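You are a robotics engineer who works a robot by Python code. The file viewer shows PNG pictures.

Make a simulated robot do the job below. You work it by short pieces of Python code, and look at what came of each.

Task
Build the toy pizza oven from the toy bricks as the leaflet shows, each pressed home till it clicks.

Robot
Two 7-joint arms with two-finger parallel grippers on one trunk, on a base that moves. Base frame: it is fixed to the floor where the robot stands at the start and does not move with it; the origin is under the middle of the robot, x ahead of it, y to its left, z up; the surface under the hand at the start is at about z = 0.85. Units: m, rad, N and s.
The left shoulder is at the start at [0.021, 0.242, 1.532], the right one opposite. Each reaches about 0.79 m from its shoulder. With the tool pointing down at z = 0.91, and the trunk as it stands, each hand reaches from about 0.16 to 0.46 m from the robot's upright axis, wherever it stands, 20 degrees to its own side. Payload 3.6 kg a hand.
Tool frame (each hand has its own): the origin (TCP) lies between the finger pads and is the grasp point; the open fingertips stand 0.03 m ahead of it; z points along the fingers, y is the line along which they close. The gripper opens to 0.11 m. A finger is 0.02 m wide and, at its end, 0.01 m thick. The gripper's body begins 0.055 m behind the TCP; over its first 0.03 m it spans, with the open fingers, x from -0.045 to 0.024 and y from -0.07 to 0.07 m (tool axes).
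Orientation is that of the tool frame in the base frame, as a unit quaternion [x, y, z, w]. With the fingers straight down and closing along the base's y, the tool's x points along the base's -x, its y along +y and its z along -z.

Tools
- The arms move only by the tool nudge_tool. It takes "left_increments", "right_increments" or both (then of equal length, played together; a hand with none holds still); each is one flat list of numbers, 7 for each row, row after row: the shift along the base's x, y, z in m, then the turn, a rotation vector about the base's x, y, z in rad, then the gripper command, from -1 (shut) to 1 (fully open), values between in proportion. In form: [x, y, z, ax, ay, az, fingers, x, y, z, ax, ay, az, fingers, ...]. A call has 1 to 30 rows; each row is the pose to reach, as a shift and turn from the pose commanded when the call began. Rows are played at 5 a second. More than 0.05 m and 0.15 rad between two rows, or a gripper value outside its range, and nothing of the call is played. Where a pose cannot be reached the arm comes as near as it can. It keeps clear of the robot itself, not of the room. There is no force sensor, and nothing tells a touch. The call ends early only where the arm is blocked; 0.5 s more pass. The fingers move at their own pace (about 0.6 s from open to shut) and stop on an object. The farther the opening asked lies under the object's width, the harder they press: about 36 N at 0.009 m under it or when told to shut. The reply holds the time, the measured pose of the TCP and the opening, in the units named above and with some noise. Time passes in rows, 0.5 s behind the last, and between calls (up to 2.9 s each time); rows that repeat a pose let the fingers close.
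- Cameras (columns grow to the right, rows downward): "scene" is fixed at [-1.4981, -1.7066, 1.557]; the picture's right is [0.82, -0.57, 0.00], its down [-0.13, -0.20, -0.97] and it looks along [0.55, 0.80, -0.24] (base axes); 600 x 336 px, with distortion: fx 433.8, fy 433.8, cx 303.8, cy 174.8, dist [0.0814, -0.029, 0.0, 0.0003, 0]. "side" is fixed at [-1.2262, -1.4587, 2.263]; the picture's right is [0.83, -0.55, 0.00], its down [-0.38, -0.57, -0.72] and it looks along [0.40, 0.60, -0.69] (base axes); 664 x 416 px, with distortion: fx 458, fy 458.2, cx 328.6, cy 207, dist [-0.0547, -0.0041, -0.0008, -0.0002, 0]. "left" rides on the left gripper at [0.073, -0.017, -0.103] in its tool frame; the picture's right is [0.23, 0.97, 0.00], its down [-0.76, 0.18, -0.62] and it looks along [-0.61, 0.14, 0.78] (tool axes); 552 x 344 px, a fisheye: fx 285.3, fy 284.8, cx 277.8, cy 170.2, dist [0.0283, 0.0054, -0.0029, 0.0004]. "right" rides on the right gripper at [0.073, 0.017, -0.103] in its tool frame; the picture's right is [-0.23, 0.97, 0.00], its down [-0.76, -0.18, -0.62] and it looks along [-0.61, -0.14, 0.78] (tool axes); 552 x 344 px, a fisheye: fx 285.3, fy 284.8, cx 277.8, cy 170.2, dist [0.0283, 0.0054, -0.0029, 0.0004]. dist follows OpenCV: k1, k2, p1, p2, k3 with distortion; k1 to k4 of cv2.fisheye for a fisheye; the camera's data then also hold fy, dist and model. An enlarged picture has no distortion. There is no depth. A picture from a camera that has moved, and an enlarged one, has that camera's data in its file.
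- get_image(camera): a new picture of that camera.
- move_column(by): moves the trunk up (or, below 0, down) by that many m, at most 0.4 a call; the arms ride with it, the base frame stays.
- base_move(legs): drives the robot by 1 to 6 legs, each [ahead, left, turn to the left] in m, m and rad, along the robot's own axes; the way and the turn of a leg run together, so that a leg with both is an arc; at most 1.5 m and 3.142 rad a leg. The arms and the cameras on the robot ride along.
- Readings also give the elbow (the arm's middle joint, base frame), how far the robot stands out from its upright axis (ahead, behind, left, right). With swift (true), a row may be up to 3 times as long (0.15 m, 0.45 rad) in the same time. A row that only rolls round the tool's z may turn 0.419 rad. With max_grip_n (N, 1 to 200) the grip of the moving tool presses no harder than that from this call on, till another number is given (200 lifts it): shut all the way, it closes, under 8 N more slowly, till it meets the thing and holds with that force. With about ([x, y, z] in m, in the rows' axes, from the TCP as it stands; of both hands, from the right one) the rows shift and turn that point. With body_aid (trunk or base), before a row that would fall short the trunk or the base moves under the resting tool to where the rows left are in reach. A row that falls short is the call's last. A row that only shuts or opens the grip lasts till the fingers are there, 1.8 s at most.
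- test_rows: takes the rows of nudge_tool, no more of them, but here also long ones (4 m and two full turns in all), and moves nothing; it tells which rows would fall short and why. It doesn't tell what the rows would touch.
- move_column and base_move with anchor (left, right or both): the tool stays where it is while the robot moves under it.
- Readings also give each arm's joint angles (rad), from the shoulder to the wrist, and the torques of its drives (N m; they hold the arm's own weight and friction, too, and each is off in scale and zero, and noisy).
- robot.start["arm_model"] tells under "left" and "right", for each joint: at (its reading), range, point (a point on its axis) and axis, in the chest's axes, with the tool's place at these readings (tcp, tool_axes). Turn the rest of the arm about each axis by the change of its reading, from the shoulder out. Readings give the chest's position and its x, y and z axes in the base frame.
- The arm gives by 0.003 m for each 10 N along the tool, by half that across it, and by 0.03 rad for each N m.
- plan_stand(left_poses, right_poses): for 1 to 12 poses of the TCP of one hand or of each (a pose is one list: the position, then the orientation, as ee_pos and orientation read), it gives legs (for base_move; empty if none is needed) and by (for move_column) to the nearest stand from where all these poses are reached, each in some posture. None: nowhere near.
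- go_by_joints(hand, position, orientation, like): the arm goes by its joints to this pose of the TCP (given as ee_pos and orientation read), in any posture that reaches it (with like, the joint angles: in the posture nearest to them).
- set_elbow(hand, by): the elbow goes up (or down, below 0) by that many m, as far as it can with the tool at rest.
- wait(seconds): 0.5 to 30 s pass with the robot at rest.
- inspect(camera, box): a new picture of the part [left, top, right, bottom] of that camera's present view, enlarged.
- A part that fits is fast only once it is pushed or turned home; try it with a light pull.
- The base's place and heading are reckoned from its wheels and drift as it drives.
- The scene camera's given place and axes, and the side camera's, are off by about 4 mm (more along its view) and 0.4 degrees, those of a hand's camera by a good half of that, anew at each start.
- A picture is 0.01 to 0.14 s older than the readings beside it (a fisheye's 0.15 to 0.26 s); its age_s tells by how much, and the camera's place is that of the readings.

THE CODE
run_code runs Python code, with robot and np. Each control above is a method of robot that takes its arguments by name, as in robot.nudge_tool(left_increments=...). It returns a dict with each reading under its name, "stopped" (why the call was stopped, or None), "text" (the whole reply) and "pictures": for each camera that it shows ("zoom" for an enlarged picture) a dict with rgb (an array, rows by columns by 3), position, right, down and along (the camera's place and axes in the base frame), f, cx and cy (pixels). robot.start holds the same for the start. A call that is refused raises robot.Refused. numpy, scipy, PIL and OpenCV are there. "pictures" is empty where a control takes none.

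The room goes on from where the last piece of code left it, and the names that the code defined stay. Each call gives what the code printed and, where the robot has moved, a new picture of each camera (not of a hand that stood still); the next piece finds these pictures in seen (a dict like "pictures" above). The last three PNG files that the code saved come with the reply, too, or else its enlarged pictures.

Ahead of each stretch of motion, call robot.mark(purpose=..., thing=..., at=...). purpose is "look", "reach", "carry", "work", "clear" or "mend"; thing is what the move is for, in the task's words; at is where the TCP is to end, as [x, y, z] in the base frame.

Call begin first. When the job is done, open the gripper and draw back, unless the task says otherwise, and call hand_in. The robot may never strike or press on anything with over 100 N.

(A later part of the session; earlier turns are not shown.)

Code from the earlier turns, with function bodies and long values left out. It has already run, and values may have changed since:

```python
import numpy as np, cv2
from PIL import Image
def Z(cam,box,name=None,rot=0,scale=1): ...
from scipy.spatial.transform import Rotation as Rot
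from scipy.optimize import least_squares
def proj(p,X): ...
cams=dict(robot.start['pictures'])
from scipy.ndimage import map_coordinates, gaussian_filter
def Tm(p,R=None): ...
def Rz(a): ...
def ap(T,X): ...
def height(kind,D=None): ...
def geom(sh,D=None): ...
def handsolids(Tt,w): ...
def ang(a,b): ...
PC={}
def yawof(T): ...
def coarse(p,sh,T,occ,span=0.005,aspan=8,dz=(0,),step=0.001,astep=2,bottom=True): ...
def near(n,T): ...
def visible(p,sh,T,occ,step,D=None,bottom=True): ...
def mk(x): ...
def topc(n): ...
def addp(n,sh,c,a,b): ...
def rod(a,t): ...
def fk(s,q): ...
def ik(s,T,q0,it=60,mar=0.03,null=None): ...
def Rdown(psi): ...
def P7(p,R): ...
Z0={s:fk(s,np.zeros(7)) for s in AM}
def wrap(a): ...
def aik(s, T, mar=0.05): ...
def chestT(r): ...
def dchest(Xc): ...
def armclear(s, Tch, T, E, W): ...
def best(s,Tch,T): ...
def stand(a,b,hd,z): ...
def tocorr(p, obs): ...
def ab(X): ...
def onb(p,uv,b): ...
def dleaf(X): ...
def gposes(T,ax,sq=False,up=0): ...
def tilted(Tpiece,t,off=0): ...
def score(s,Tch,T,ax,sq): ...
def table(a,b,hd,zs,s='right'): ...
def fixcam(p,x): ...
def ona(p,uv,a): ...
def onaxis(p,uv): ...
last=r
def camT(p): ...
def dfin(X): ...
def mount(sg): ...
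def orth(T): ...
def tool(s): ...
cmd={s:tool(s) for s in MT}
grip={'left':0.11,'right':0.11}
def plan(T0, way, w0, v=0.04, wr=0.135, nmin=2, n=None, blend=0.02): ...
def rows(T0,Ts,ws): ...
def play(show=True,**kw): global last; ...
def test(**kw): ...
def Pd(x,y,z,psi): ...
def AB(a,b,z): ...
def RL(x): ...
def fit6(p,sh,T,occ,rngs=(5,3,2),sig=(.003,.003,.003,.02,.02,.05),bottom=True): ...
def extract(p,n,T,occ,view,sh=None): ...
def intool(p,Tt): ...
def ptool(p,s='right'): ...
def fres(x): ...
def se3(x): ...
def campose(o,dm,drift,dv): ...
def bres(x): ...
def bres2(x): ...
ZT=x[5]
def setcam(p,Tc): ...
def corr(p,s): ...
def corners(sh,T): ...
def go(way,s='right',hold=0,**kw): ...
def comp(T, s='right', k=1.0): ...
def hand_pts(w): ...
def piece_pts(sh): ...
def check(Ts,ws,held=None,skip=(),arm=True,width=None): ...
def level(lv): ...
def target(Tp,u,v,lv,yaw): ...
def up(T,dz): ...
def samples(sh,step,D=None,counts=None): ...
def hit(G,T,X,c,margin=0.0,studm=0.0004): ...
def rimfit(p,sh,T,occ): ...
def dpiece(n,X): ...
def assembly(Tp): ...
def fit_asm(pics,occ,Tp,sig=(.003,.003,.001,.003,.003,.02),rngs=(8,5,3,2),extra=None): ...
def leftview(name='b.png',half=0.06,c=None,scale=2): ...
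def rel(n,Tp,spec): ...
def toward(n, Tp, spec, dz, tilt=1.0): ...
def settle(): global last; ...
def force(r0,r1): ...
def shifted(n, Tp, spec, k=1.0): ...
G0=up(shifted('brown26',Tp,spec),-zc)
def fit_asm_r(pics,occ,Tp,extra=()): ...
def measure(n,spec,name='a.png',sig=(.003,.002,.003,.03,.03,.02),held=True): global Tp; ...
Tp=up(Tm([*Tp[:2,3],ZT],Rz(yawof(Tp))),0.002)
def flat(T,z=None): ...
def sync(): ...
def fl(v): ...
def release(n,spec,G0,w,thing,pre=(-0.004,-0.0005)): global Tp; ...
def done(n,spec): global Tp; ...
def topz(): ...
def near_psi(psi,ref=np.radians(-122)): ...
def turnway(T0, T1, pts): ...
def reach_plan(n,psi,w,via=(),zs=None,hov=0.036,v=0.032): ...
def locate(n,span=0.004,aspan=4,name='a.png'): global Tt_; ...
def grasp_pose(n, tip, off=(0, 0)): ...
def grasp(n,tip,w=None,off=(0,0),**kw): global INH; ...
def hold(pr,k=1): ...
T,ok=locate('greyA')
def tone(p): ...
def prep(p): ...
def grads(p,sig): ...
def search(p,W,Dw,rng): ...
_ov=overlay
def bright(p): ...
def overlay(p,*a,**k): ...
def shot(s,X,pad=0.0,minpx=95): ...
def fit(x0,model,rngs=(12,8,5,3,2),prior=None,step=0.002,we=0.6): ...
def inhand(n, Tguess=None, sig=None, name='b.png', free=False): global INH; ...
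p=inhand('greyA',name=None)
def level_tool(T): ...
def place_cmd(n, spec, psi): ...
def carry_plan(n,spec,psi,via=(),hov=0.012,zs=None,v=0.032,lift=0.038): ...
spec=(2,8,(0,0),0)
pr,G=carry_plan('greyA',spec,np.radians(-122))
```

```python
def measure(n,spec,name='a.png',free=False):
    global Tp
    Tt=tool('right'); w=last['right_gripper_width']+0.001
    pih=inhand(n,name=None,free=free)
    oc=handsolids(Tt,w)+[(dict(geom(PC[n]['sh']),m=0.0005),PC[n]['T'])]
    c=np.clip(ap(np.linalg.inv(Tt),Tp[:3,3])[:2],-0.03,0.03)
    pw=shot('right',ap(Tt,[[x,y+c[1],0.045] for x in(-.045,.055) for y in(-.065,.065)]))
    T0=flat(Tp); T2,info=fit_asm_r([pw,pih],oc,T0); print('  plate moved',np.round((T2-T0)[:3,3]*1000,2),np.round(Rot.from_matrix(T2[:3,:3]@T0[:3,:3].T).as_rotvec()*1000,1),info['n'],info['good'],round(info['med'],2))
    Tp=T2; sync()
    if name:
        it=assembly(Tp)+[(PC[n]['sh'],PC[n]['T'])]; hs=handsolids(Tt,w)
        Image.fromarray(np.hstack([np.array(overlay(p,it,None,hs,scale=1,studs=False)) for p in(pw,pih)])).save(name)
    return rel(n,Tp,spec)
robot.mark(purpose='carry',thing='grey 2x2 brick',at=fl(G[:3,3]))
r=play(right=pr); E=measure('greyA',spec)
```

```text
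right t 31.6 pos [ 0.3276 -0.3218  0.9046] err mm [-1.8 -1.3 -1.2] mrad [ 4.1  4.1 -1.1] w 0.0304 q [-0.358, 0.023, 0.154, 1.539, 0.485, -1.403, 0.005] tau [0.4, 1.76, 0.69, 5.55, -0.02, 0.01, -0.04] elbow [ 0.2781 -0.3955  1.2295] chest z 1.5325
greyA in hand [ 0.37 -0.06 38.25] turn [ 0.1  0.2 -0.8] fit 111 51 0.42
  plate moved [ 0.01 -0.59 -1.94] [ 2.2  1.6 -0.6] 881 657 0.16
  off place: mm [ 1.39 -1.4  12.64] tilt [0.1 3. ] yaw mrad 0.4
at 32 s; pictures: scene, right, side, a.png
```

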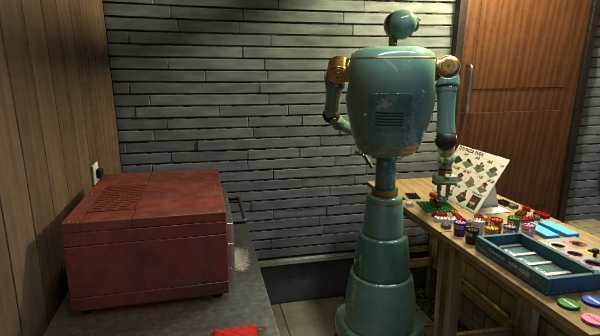

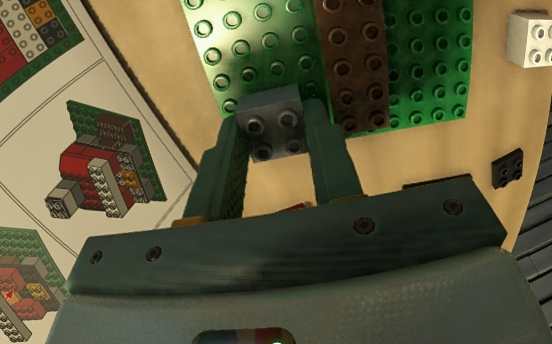

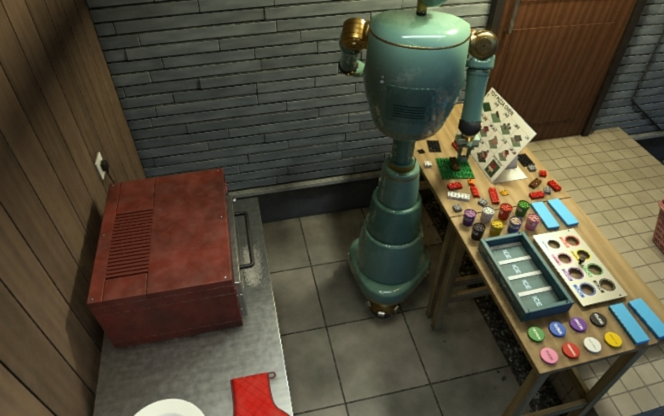

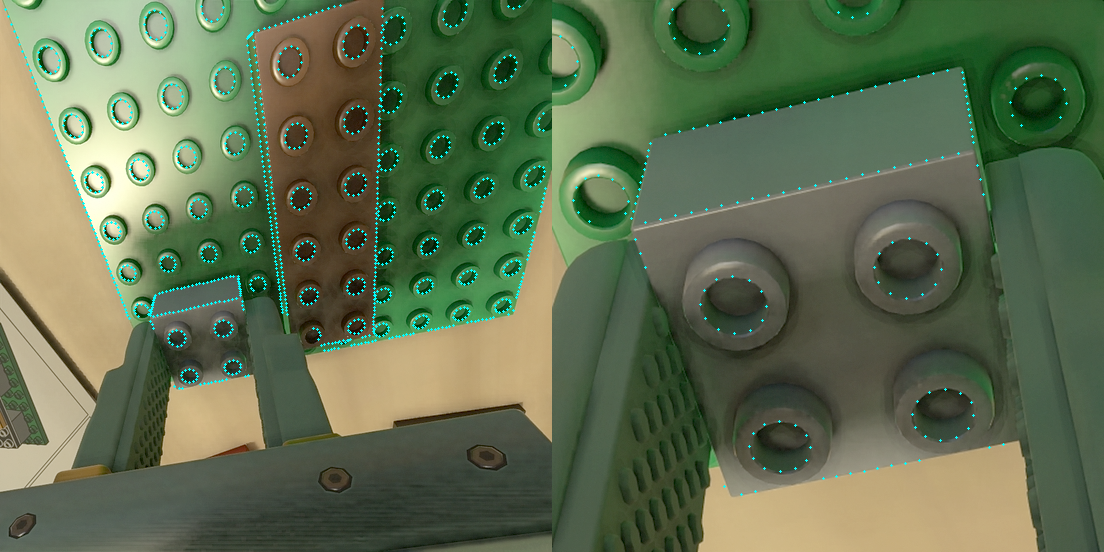

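```python
def align(n,spec,dz,name='a.png',k=1.0,free=False,tilt=0.0):
    E=np.linalg.inv(target(Tp,*spec))@PC[n]['T']; G=toward(n,Tp,spec,dz,tilt); d=E[2,3]-dz
    if k!=1: G[:2,3]=cmd['right'][:2,3]+k*(G-cmd['right'])[:2,3]
    Ts=[up(G,d*0.6),up(G,d*0.2),G,G] if d>0.003 else [up(G,d*0.4),G,G]
    play(show=False,right=(Ts,[0.0]*len(Ts))); return measure(n,spec,name,free)
def err(E,sh): return np.hypot(*E[:2,3])+abs((yawof(E)+np.pi/4)%(np.pi/2)-np.pi/4)*sh[1]*0.008*0.7
def press(n,spec,thing,depth=0.008,k=0.6,name='a.png',free=False):
    global G0,freer
    freer=last; E=np.linalg.inv(target(Tp,*spec))@PC[n]['T']; G0=toward(n,Tp,spec,0.0,0.0)
    G0[:2,3]=cmd['right'][:2,3]+k*(G0-cmd['right'])[:2,3]; G0[:3,:3]=Rot.from_rotvec(k*Rot.from_matrix(G0[:3,:3]@cmd['right'][:3,:3].T).as_rotvec()).as_matrix()@cmd['right'][:3,:3]
    robot.mark(purpose='work',thing=thing,at=fl(G0[:3,3]))
    ds=[0.004,0.002,-0.001]+list(np.linspace(-0.001,-depth,int(np.ceil((depth-0.001)/0.0035))+1)[1:])+[-depth]
    play(show=False,right=([up(G0,d) for d in ds],[0.0]*len(ds))); print('  force',force(freer,last)[0],last['stopped']); return measure(n,spec,name,free)
E=align('greyA',spec,0.0065)
if err(E,PC['greyA']['sh'])<0.0006: E=press('greyA',spec,'grey 2x2 brick',0.007)
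```

```text
greyA in hand [ 0.39 -0.05 38.24] turn [ 0.1  0.2 -1. ] fit 111 52 0.35
  plate moved [ 0.27  1.59 -1.29] [0.6 1.4 1.9] 839 651 0.18
  off place: mm [-0.35  0.59  7.07] tilt [1.7 2.3] yaw mrad 2.0
at 33 s; pictures: scene, right, side, a.png
```

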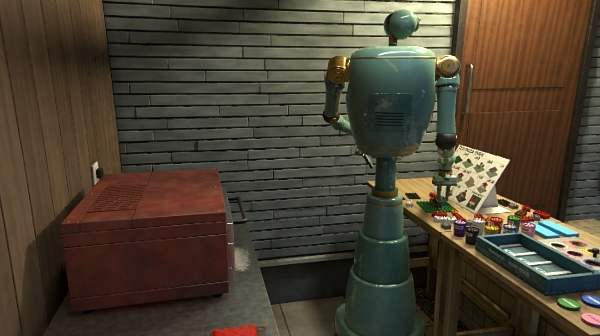

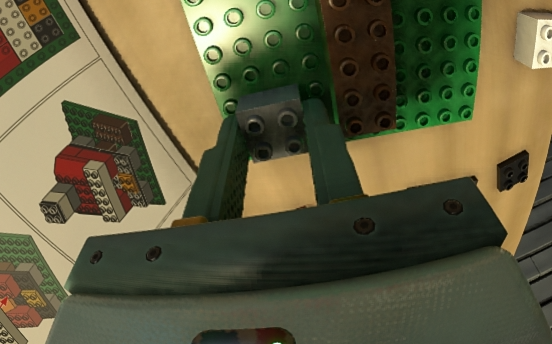

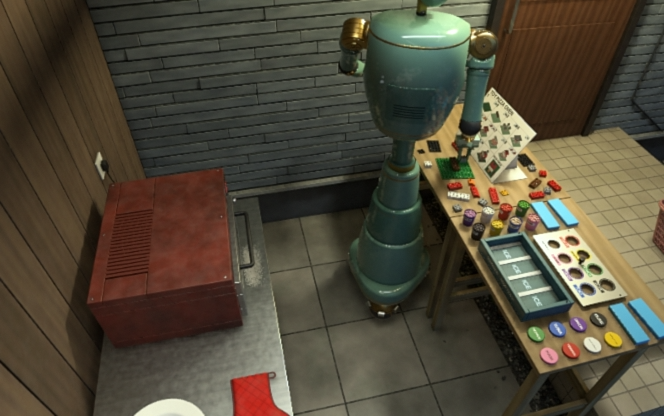

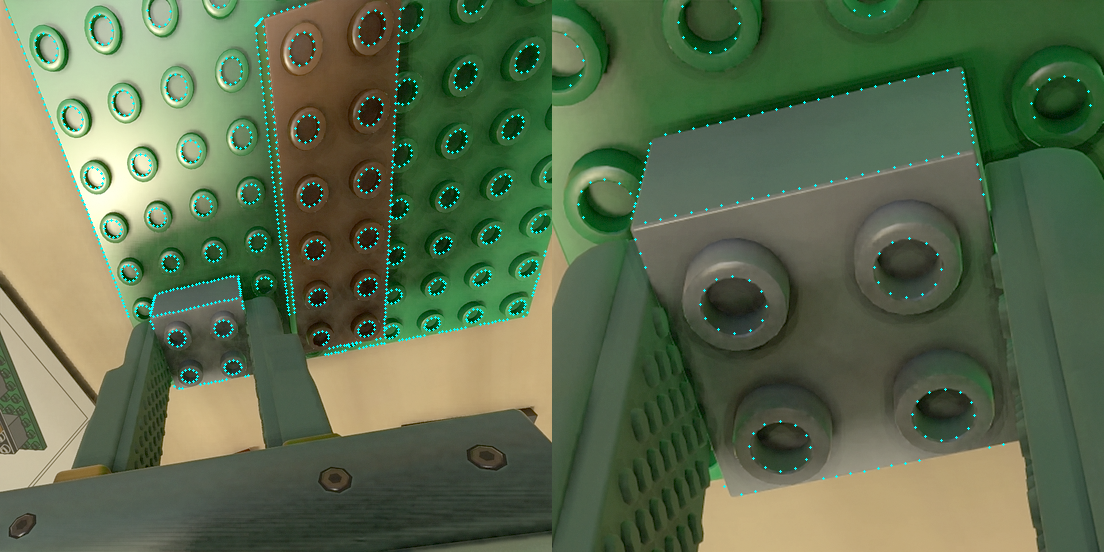

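```python
E=press('greyA',spec,'grey 2x2 brick',0.007,k=0.8)
```

```text
force [  4.7   3.4 -24.3] None
greyA in hand [ 0.38  0.08 37.9 ] turn [ 0.2  0.1 -0.7] fit 111 66 0.18
  plate moved [-0.47 -0.18  0.04] [-1.1  1.5 -0.6] 826 628 0.19
  off place: mm [-0.02 -0.13  0.37] tilt [4.6 4.8] yaw mrad 2.9
at 34 s; pictures: scene, right, side, a.png
```

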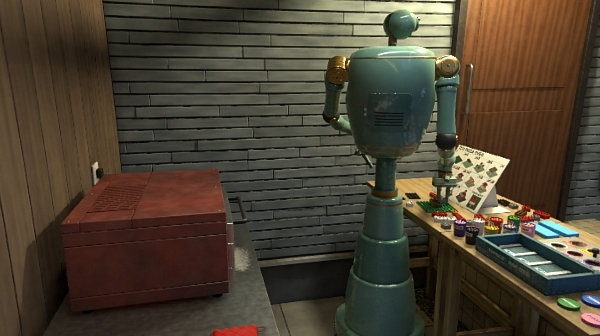

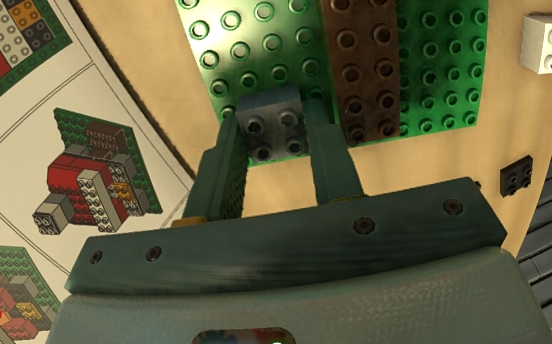

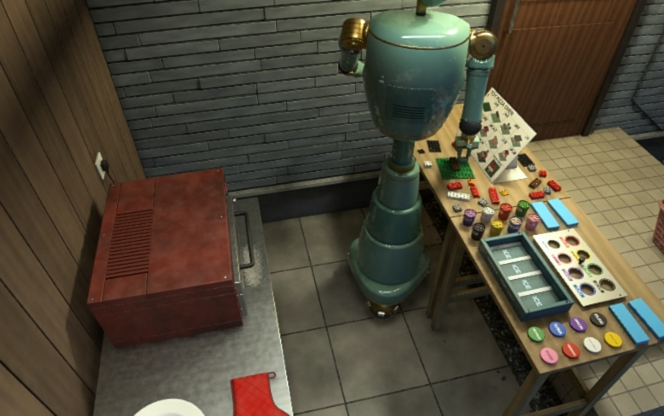

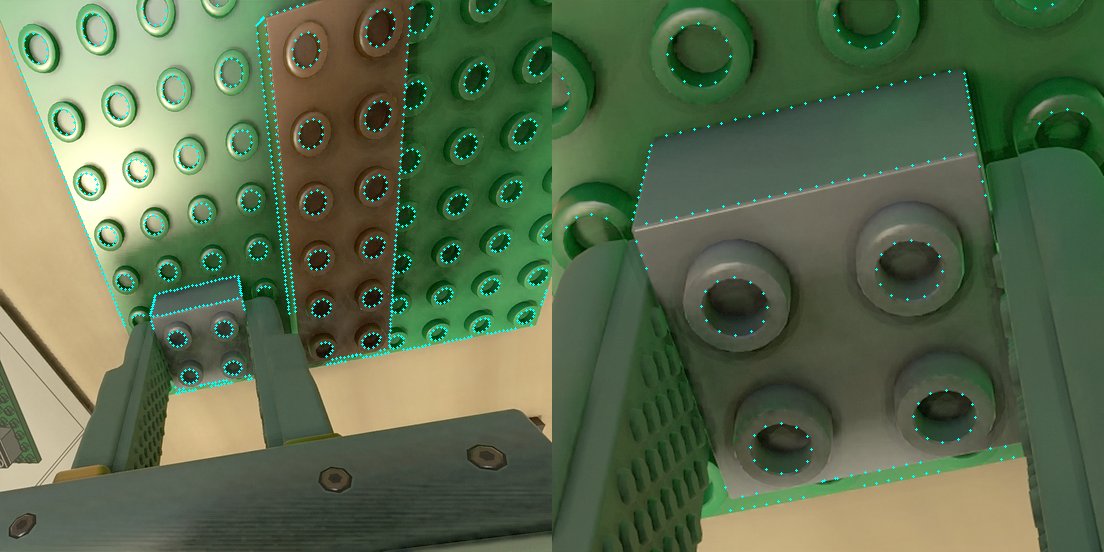

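```python
release('greyA',spec,G0,0.038,'grey 2x2 brick',pre=(-0.001,))
def gcheck(n,psis,w,tip=0.007):
    for psi in psis:
        G=Pd(*PC[n]['T'][:2,3],ZT+0.03+tip,psi); c0=cmd['right']; cmd['right']=up(G,0.03); print(round(np.degrees(psi)),end=' '); check([up(G,0.015),up(G,0.005),G],[w]*3,arm=False,skip=(n,)); cmd['right']=c0
y=yawof(PC['greyB']['T']); gcheck('greyB',[y,y-np.pi/2],0.041)
pr=hold(reach_plan('greyB',y,0.041),1); check(*pr); test(right=pr);
```

```text
-82 3 rows; {'leaflet': (109.7, 2)} q end 
-172 3 rows; {'leaflet': (134.6, 2), 'slopeB': (10.8, 1)} q end 
14 rows; {'leaflet': (37.0, 0), 'greyA': (1.5, 0), 'brown26': (4.5, 0), 'plate': (6.8, 0), 'arm-leaf': (40.7, 0), 'arm-chest': (25.4, 1)} q end [-1.07  0.4   0.03  1.56  0.6  -0.58 -0.82]
every row is in reach
at 35 s; pictures: scene, right, side
```

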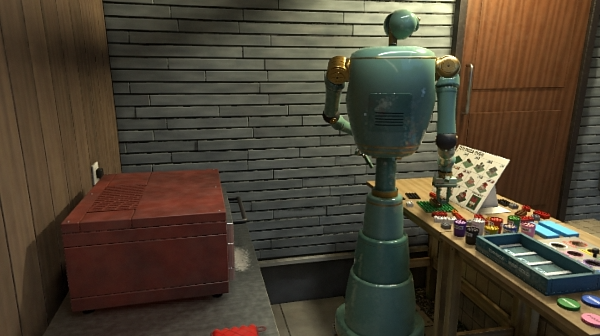

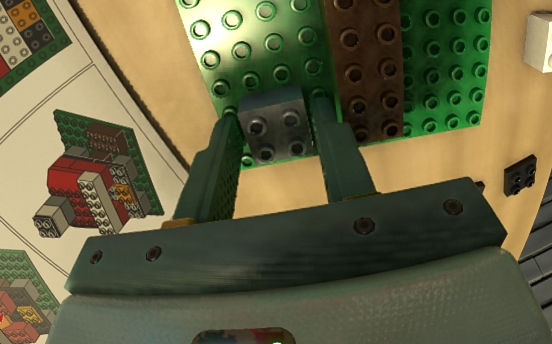

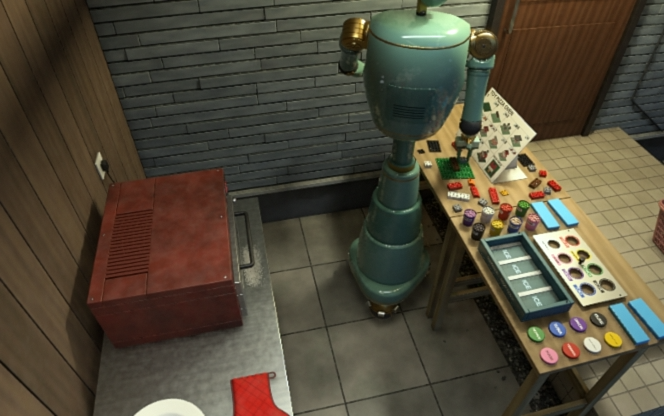

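```python
_rp=reach_plan
def reach_plan(n,psi,w,**k):
    Ts,ws=_rp(n,psi,w,**k); w0=grip['right']
    if abs(w-w0)<0.003: w=w0
    i=next(i for i,x in enumerate(ws) if abs(x-w0)>0.25*abs(w-w0) or i==len(ws)-1)
    return hold((Ts,np.array([w0 if j<i else w for j in range(len(ws))])),1)
def pick(n,thing,pr,tip=0.007,off=(0,0),**kw):
    robot.mark(purpose='reach',thing=thing,at=fl([*PC[n]['T'][:2,3],ZT+0.03+tip]))
    r=play(right=pr)
    if r['stopped']: return False
    T,ok=locate(n)
    if ok>0.4 and abs(T[2,3]-ZT)<0.0035: grasp(n,tip,off=off,**kw); return True
    return False
def grasp(n,tip,w=None,off=(0,0),**kw):
    global INH
    G=grasp_pose(n,tip,off); w=w or grip['right']; dz=cmd['right'][2,3]-G[2,3]; c0=cmd['right']
    INH=np.linalg.inv(Tm(Tt_[:3,3]+G[:3,3]-c0[:3,3],G[:3,:3]@c0[:3,:3].T@Tt_[:3,:3]))@PC[n]['T']
    Ts,ws=plan(cmd['right'],[(up(G,dz*0.65),w),(G,w)],w,v=0.018,blend=0.006)
    r=play(right=(Ts+[G],np.r_[[w]*len(Ts),0.0]),**kw)
    inhand(n,name='b.png'); return G
pr=reach_plan('greyB',y,0.042); print(pr[1])
if pick('greyB','grey 2x2 brick',pr):
    spec=(2,2,(0,0),0); pr,G=carry_plan('greyB',spec,np.radians(-122)); o=check(*pr,held='greyB',width=0.031); t=test(right=pr)
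```

```text
[0.038 0.038 0.042 0.042 0.042 0.042 0.042 0.042 0.042 0.042 0.042 0.042 0.042 0.042]
right t 37.7 pos [ 0.1828 -0.5922  0.9167] err mm [ 0.5 -2.4  1.4] mrad [-2.4 -2.2  0.4] w 0.0422 q [-1.082, 0.4, 0.038, 1.574, 0.604, -0.583, -0.829] tau [-8.23, 3.09, 1.29, 1.85, 0.01, -0.08, -0.01] elbow [ 0.3201 -0.5823  1.3746] chest z 1.5332
greyB at [ 0.1828 -0.5901  0.8483] -82.43 moved [ 0.4 -0.2 -1. ] -0.0 tilt [0.6 0.1] fit 140 80 0.16
right t 39.7 pos [ 0.1809 -0.5885  0.886 ] err mm [-1.4 -0.8  2.1] mrad [-1.9 -3.7  2.1] w 0.0302 q [-0.977, 0.38, -0.009, 1.424, 0.6, -0.524, -0.881] tau [-8.19, 3.57, 1.41, 1.8, -0.07, -0.08, 0.01] elbow [ 0.3185 -0.5687  1.3474] chest z 1.5331
greyB in hand [ 0.22 -0.   36.31] turn [-0.  -0.2  0.7] fit 111 68 0.13
15 rows; {'leaflet': (107.0, 4), 'arm-leaf': (108.5, 4), 'arm-chest': (-24.6, 12), 'plate': (8.0, 13), 'brown26': (6.5, 13)} q end [-0.41 -0.24  0.14  1.57  0.2  -1.33 -0.  ]
every row is in reach
at 40 s; pictures: scene, right, side, a.png, b.png
```

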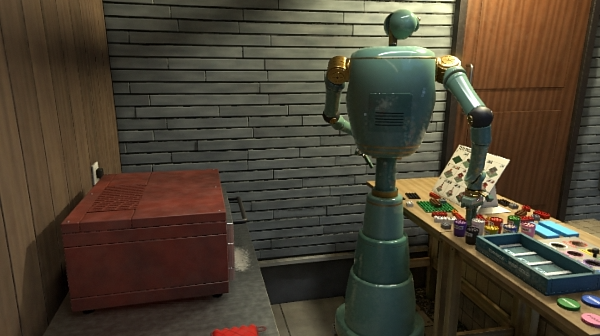

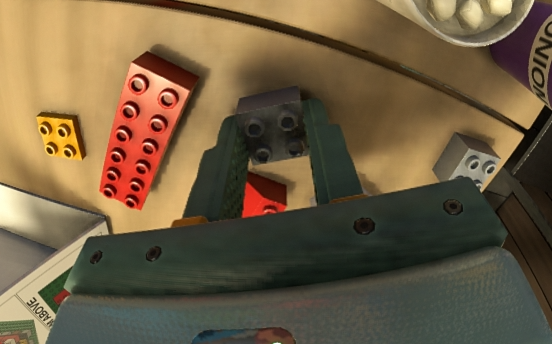

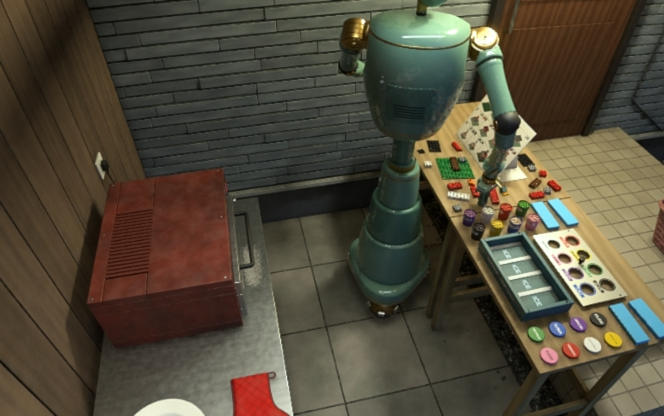

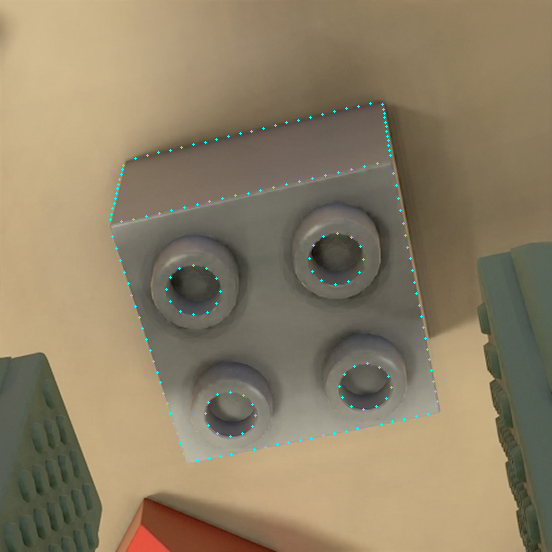

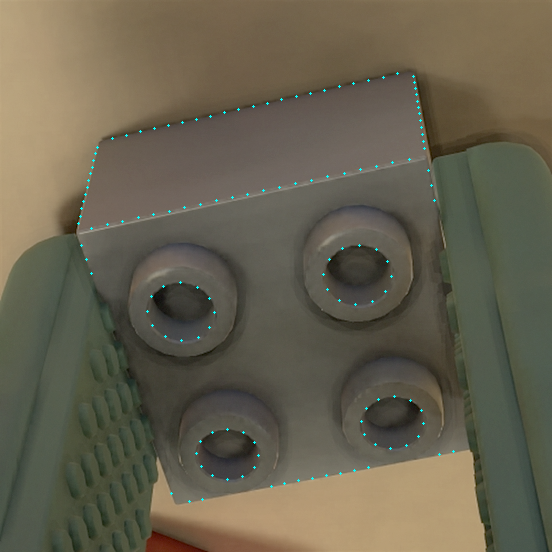

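```python
def place(n,spec,thing,pr,G,depth,dz=0.0068,free=False):
    robot.mark(purpose='carry',thing=thing,at=fl(G[:3,3]))
    r=play(right=hold(pr,1))
    if r['stopped']: return None
    E=measure(n,spec,free=free)
    if np.hypot(*E[:2,3])>0.005 or abs(INH[2,3]-0.0375)>0.012: return E
    E=align(n,spec,dz,k=0.9,free=free)
    if err(E,PC[n]['sh'])<0.0009: E=press(n,spec,thing,depth,k=0.8,free=free)
    return E
E=place('greyB',spec,'grey 2x2 brick',pr,G,0.007)
```

```text
right t 43.0 pos [ 0.2469 -0.2701  0.9056] err mm [-0.6 -1.   1.5] mrad [-3.9  4.   2.5] w 0.0302 q [-0.424, -0.058, -0.058, 1.583, 0.311, -1.374, 0.222] tau [-0.59, -0.83, -0.2, 5.43, -0.03, -0.14, -0.03] elbow [ 0.2452 -0.4011  1.2359] chest z 1.5337
greyB in hand [ 0.38  0.07 36.  ] turn [-0.  -0.1  0.7] fit 111 56 0.17
  plate moved [ 1.05 -0.51  0.59] [-1.4 -1.3 -0.1] 830 636 0.22
  off place: mm [ 1.69 -1.24 13.38] tilt [-4.8  3.2] yaw mrad 2.6
greyB in hand [ 0.38  0.05 35.99] turn [-0.  -0.2  0.7] fit 111 66 0.11
  plate moved [-0.92 -0.57 -1.84] [ 0.7  1.8 -2. ] 765 586 0.26
  off place: mm [-1.16 -0.11  8.17] tilt [-3.7  3. ] yaw mrad 3.8
at 44 s; pictures: scene, right, side, a.png
```

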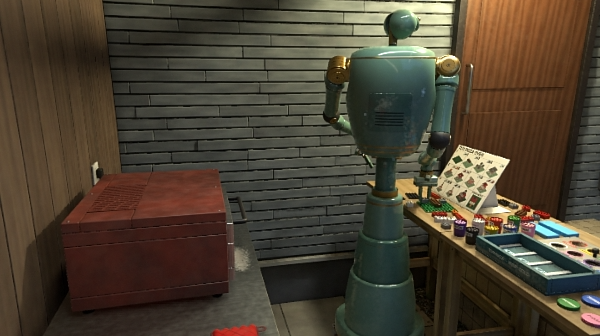

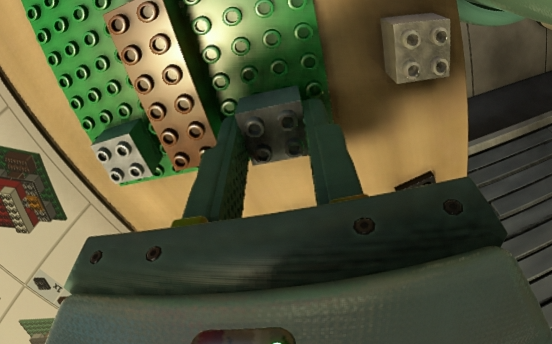

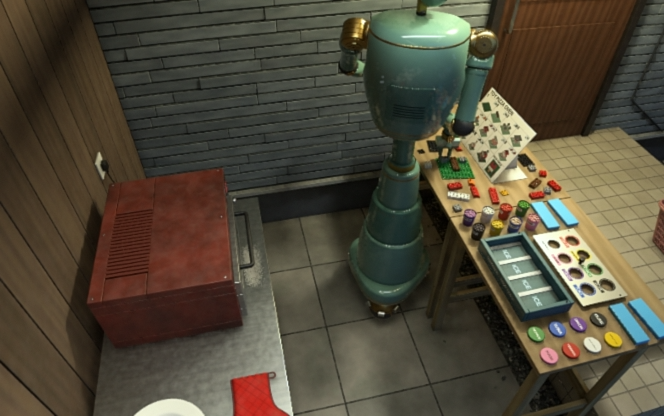

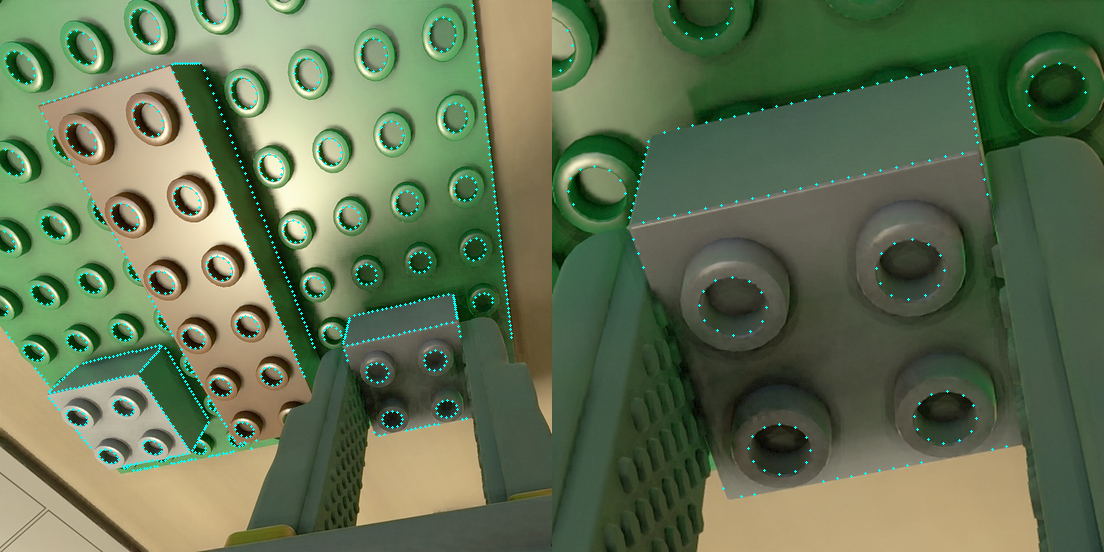

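```python
E=align('greyB',spec,0.0056,k=0.9)
if err(E,PC['greyB']['sh'])<0.0009: E=press('greyB',spec,'grey 2x2 brick',0.007,k=0.7)
```

```text
greyB in hand [ 0.37  0.05 36.01] turn [-0.1 -0.2  0.7] fit 111 64 0.11
  plate moved [ 1.26 -0.57 -0.82] [-0.2  1.1  0.7] 793 614 0.24
  off place: mm [ 0.14 -0.39  4.77] tilt [-3.7  4. ] yaw mrad -5.8
  force [  2.6   2.3 -25.1] None
greyB in hand [ 0.3   0.05 36.08] turn [-0.  -0.3  0.6] fit 111 53 0.19
  plate moved [-0.89  1.02 -0.28] [0.3 0.8 1.2] 735 560 0.25
  off place: mm [-0.02 -0.13  0.23] tilt [-1.8  2.4] yaw mrad -3.6
at 46 s; pictures: scene, right, side, a.png
```

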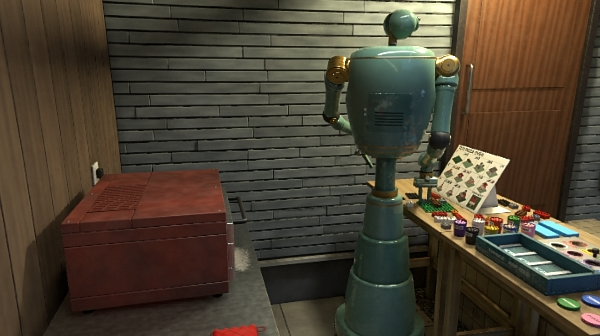

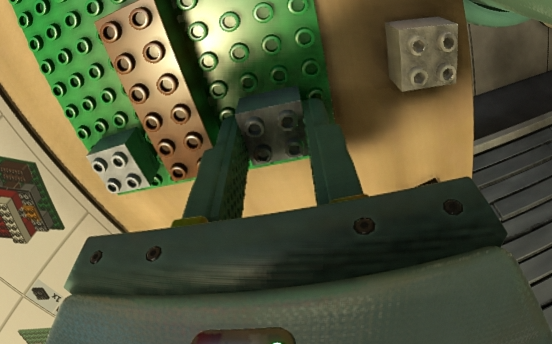

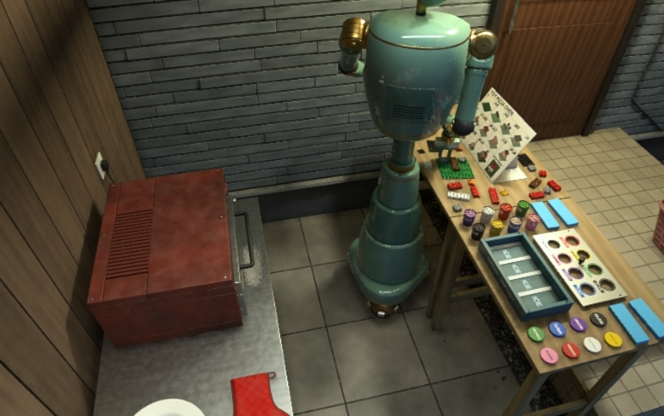

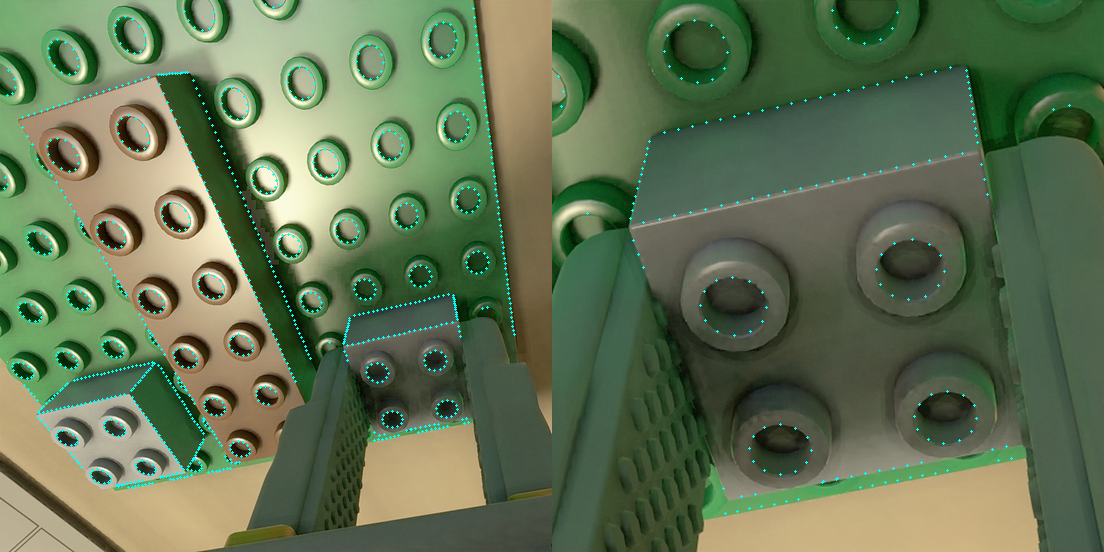

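```python
release('greyB',spec,G0,0.038,'grey 2x2 brick',pre=(-0.001,))
Tch=chestT(last); print(ab(Tch[:3,3]),ab(ap(Tch,Z0['right'][1][1])))
for n in('greyD','greyE','black2','redC','redB','brown24'): print(n,ab(PC[n]['T'][:3,3]),np.degrees(yawof(PC[n]['T'])))
def swivel(Tc,T):
    Q,E,W=aik('right',np.linalg.inv(Tc)@T)
    if len(Q)==0: return '-'
    cl,cc=armclear('right',Tc,T,E,W); Ew=ap(Tc,E); i=np.lexsort((Ew[:,2],np.round(cl,3)))[-1]; j=Ew[:,2].argmax()
    return '%4.0f(top %4.0f, low %4.0f) q4 %.2f'%(cl[i]*1000,cl[j]*1000,cl.min()*1000,Q[0,3])
for dh in(0,12):
  for z in(1.33,1.37,1.41):
    Tc=Tm([*Tch[:2,3],z],Rz(np.radians(dh))@Tch[:3,:3]); print(dh,z)
    for n,tip in(('greyE',0.009),('black2',0.0012)):
        for k in(range(4) if n=='greyE' else (1,3)):
            psi=yawof(PC[n]['T'])+k*np.pi/2; print('   ',n,round(np.degrees(wrap(psi))),swivel(Tc,Pd(*PC[n]['T'][:2,3],ZT+0.03+tip,psi)))
```

```text
[ 0.0737 -0.2362  1.5326] [ 0.3025 -0.3153  1.5329]
greyD [ 0.7182 -0.481   0.8493] -141.16158182170946
greyE [ 0.7391 -0.3147  0.8493] -26.17896180824957
black2 [ 0.7457 -0.2382  0.8493] -110.98955906616268
redC [ 0.7705 -0.4568  0.8493] -102.99338951793509
redB [ 0.6508 -0.4981  0.8493] 158.01860649750213
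brown24 [ 0.6897 -0.4208  0.8493] -172.56304418661077
0 1.33
    greyE -26   21(top   21, low  -41) q4 1.36
    greyE 64   18(top   18, low  -41) q4 1.36
    greyE 154   16(top   16, low  -41) q4 1.36
    greyE -116   21(top   21, low  -41) q4 1.36
    black2 -21   20(top   20, low  -47) q4 1.26
    black2 159   20(top   20, low  -47) q4 1.26
0 1.37
    greyE -26   22(top   22, low  -39) q4 1.22
    greyE 64   18(top   18, low  -39) q4 1.22
    greyE 154   16(top   16, low  -39) q4 1.22
    greyE -116   22(top   22, low  -39) q4 1.22
    black2 -21   24(top   24, low  -47) q4 1.11
    black2 159   24(top   24, low  -47) q4 1.11
0 1.41
    greyE -26   23(top   23, low  -45) q4 1.05
    greyE 64   18(top   18, low  -45) q4 1.05
    greyE 154   16(top   16, low  -45) q4 1.05
    greyE -116   23(top   23, low  -45) q4 1.05
    black2 -21   21(top   21, low  -40) q4 0.92
    black2 159   21(top   21, low  -40) q4 0.92
12 1.33
    greyE -26   30(top   30, low  -48) q4 1.40
    greyE 64   18(top   18, low  -48) q4 1.40
    greyE 154   16(top   16, low  -48) q4 1.40
    greyE -116   23(top   23, low  -48) q4 1.40
    black2 -21   31(top   31, low  -48) q4 1.35
    black2 159   31(top   31, low  -48) q4 1.35
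12 1.37
    greyE -26    6(top    6, low  -42) q4 1.27
    greyE 64    6(top    6, low  -42) q4 1.27
    greyE 154    6(top    6, low  -42) q4 1.27
    greyE -116    6(top    6, low  -42) q4 1.27
    black2 -21   29(top   29, low  -47) q4 1.21
    black2 159   29(top   29, low  -47) q4 1.21
12 1.41
    greyE -26   28(top   27, low  -45) q4 1.10
    greyE 64   18(top   18, low  -45) q4 1.10
    greyE 154   16(top   16, low  -45) q4 1.10
    greyE -116   23(top   23, low  -45) q4 1.10
    black2 -21   28(top   28, low  -39) q4 1.04
    black2 159   27(top   27, low  -39) q4 1.04
at 47 s; pictures: scene, right, side
```

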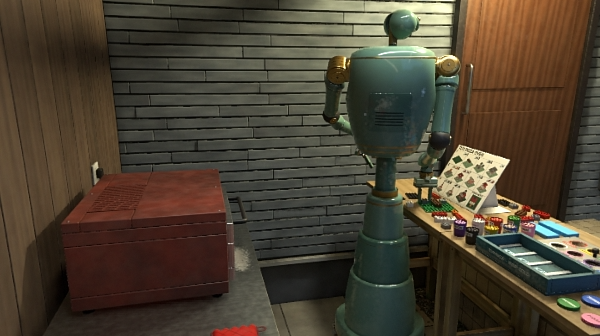

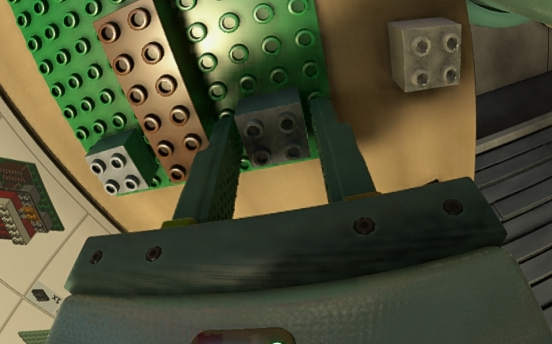

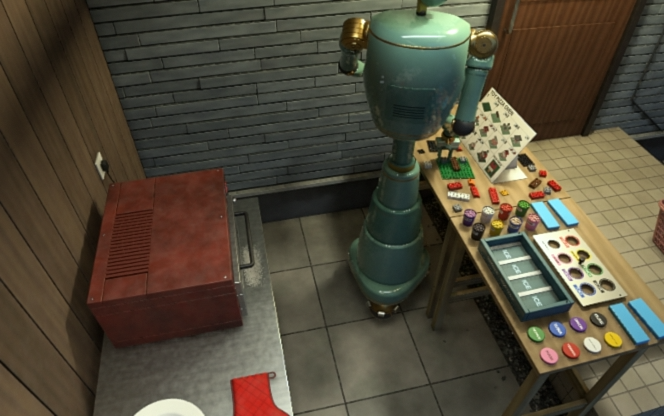

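```python
y=yawof(PC['greyD']['T']); gcheck('greyD',[y,y+np.pi/2],0.040)
DZ=0.13; Pn=PC['greyD']['T']; H=Pd(*Pn[:2,3],ZT+0.03+0.036+DZ,y); T0=cmd['right']
pts=[(*T0[:2,3],0.935,0),(*AB(0.38,-0.33,0)[:2],0.96,0.3),(*AB(0.46,-0.47,0)[:2],0.99,0.6)]
Ts=turnway(T0,H,pts)+[H]; pr=plan(T0,[(T,grip['right']) for T in Ts],grip['right'],blend=0.03,v=0.04); pr=(pr[0],np.array([0.038]*3+[0.042]*(len(pr[0])-3)))
check(*pr); test(right=pr);
```

```text
-141 3 rows; {'leaflet': (90.4, 0), 'redB': (9.0, 1), 'redC': (9.4, 1)} q end 
-51 3 rows; {'leaflet': (115.5, 0), 'redB': (11.8, 1)} q end 
18 rows; {'leaflet': (34.1, 15), 'greyB': (2.2, 0), 'brown26': (2.2, 0), 'plate': (5.6, 0), 'arm-leaf': (34.1, 15), 'arm-chest': (12.6, 1)} q end [-0.83  0.85  0.59  1.13  1.61 -1.24 -0.39]
every row is in reach
at 47 s; pictures: scene, side
```

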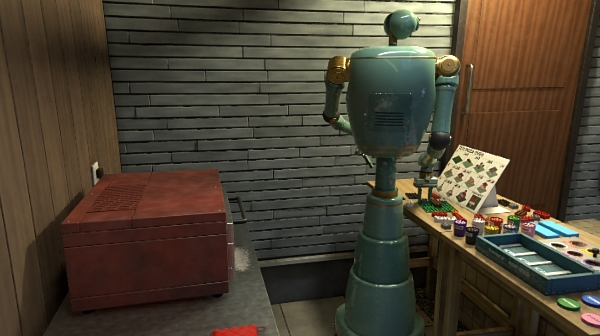

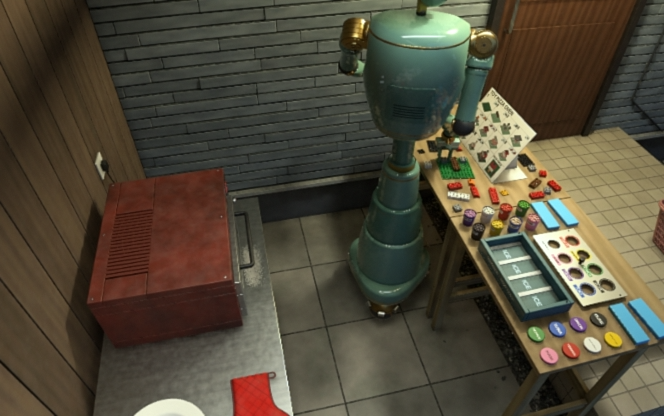

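```python
robot.mark(purpose='reach',thing='grey 2x2 brick',at=fl([*Pn[:2,3],ZT+0.037]))
r=play(right=pr)
def armnow(dz=0.0):
    Tch=up(chestT(last),dz); F,P,A=fk('right',last['right_joint angles']); cl,cc=armclear('right',Tch,Tch@F,P[3][None],P[5]); return round(float(cl[0])*1000),ab(ap(Tch,P[3])),ab(ap(Tch,P[5]))
print(armnow(),armnow(-DZ))
```

```text
right t 50.9 pos [ 0.497  -0.7081  1.0454] err mm [ 0.1 -0.8  0.1] mrad [0.2 3.2 3.2] w 0.042 q [-0.689, 0.73, 0.754, 1.124, 1.459, -1.436, -0.403] tau [-3.57, 10.69, 4.9, 2.87, -0.14, 0.0, 0.05] elbow [ 0.4555 -0.5189  1.3529] chest z 1.5342
(54, array([ 0.4578, -0.5168,  1.3522]), array([ 0.7211, -0.4808,  1.2377])) (78, array([ 0.4578, -0.5168,  1.2222]), array([ 0.7211, -0.4808,  1.1077]))
at 51 s; pictures: scene, right, side
```

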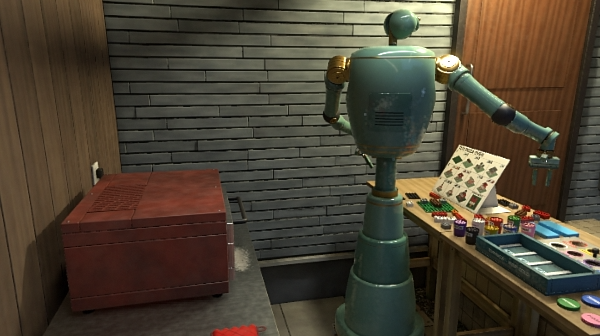

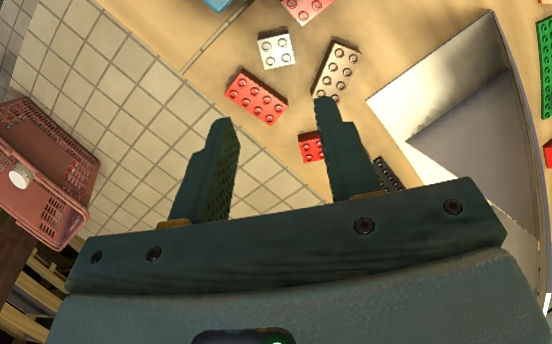

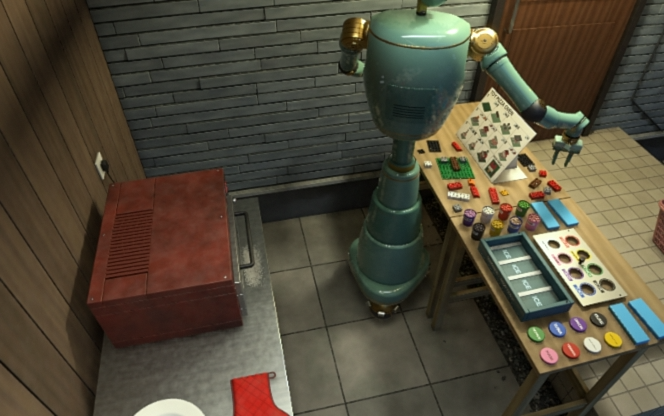

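```python
z0=last['chest position'][2]
last=robot.move_column(by=-DZ,anchor='left'); print(last['text'])
cmd['right']=up(cmd['right'],last['chest position'][2]-z0); print(np.round((tool('right')-cmd['right'])[:3,3]*1000,1))
T,ok=locate('greyD')
```

```text
t: 53.5
left_ee_pos: [0.1985, 0.0346, 1.0297]
left_orientation: [0.632, 0.684, -0.247, 0.268]
left_gripper_width: 0.1102
left_joint angles: [0.846, 0.478, -1.229, 1.503, 2.149, -1.613, -0.981]
left_joint torques: [16.18, 1.15, 6.34, 2.92, 0.48, 0.72, -0.05]
left_elbow: [-0.1004, 0.1817, 1.2136]
right_ee_pos: [0.4977, -0.7087, 0.9175]
right_orientation: [-0.334, 0.943, -0.001, -0.001]
right_gripper_width: 0.042
right_joint angles: [-0.784, 0.787, 0.677, 1.147, 1.552, -1.323, -0.4]
right_joint torques: [-3.13, 9.57, 4.81, 1.56, -0.17, 0.0, -0.01]
right_elbow: [0.2449, -0.6567, 1.2391]
trunk travel left (down, up): [-0.515, 0.248]
robot x, y, heading: [-0.0189, -0.2484, 0.79]
stands out: [0.494, 0.314, 0.435, 0.748]
chest position: [-0.0112, -0.2411, 1.4027]
chest axes: [[0.7047, 0.7091, -0.0232], [-0.7093, 0.7049, 0.0002], [0.0165, 0.0163, 0.9997]]
[ 0.1 -1.3  2.3]
greyD at [ 0.4984 -0.7077  0.8485] -141.17 moved [ 1.5 -0.4 -0.9] -0.01 tilt [0.2 2.3] fit 140 80 0.32
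at 54 s; pictures: scene, right, side, a.png
```

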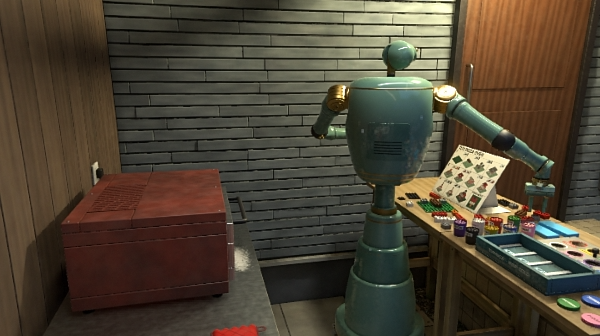

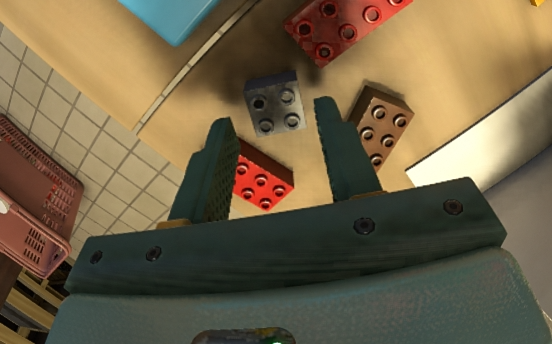

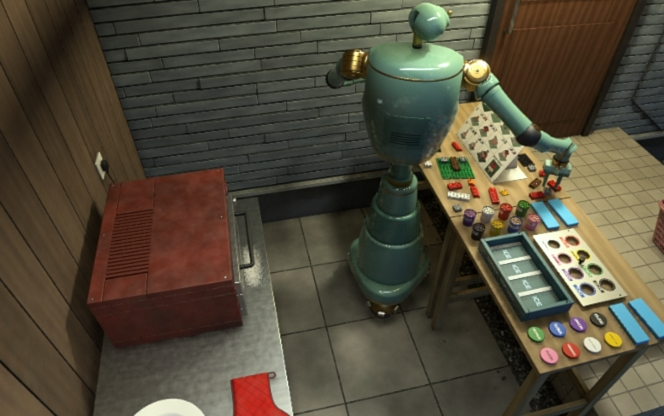

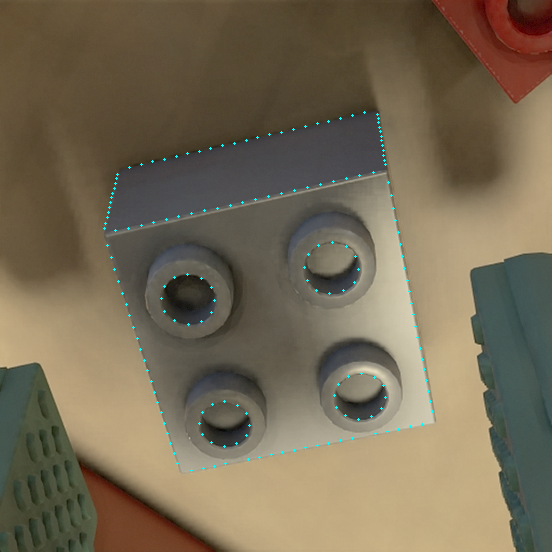

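```python
cmd['right']=up(cmd['right'],0.0015)
grasp('greyD',0.007)
spec=(6,2,(0,0),0)
def v3(a,b,z,k): return (*AB(a,b,0)[:2],z,k)
pr,G=carry_plan('greyD',spec,np.radians(-122),via=[v3(0.45,-0.455,0.935,0.6),v3(0.36,-0.33,0.935,0.9)],v=0.038); o=check(*pr,held='greyD',width=0.031); t=test(right=pr)
```

```text
right t 55.2 pos [ 0.4986 -0.7064  0.8851] err mm [ 0.3 -0.1  0.5] mrad [-1.7  2.4  0.3] w 0.0302 q [-0.649, 0.782, 0.593, 0.995, 1.51, -1.265, -0.489] tau [-2.87, 11.59, 4.39, 1.58, -0.06, -0.09, -0.03] elbow [ 0.4735 -0.5003  1.2211] chest z 1.4027
greyD in hand [ 0.71  0.05 35.16] turn [-0.1 -0.2  1.2] fit 111 47 0.32
19 rows; {'leaflet': (27.2, 4), 'redB': (11.6, 0), 'redC': (11.8, 0), 'arm-leaf': (27.2, 4), 'arm-chest': (-28.1, 16), 'brown26': (6.4, 17), 'plate': (8.0, 17)} q end [-0.76 -0.32  0.11  2.22  0.36 -1.68  0.01]
every row is in reach
at 55 s; pictures: scene, right, side, b.png
```

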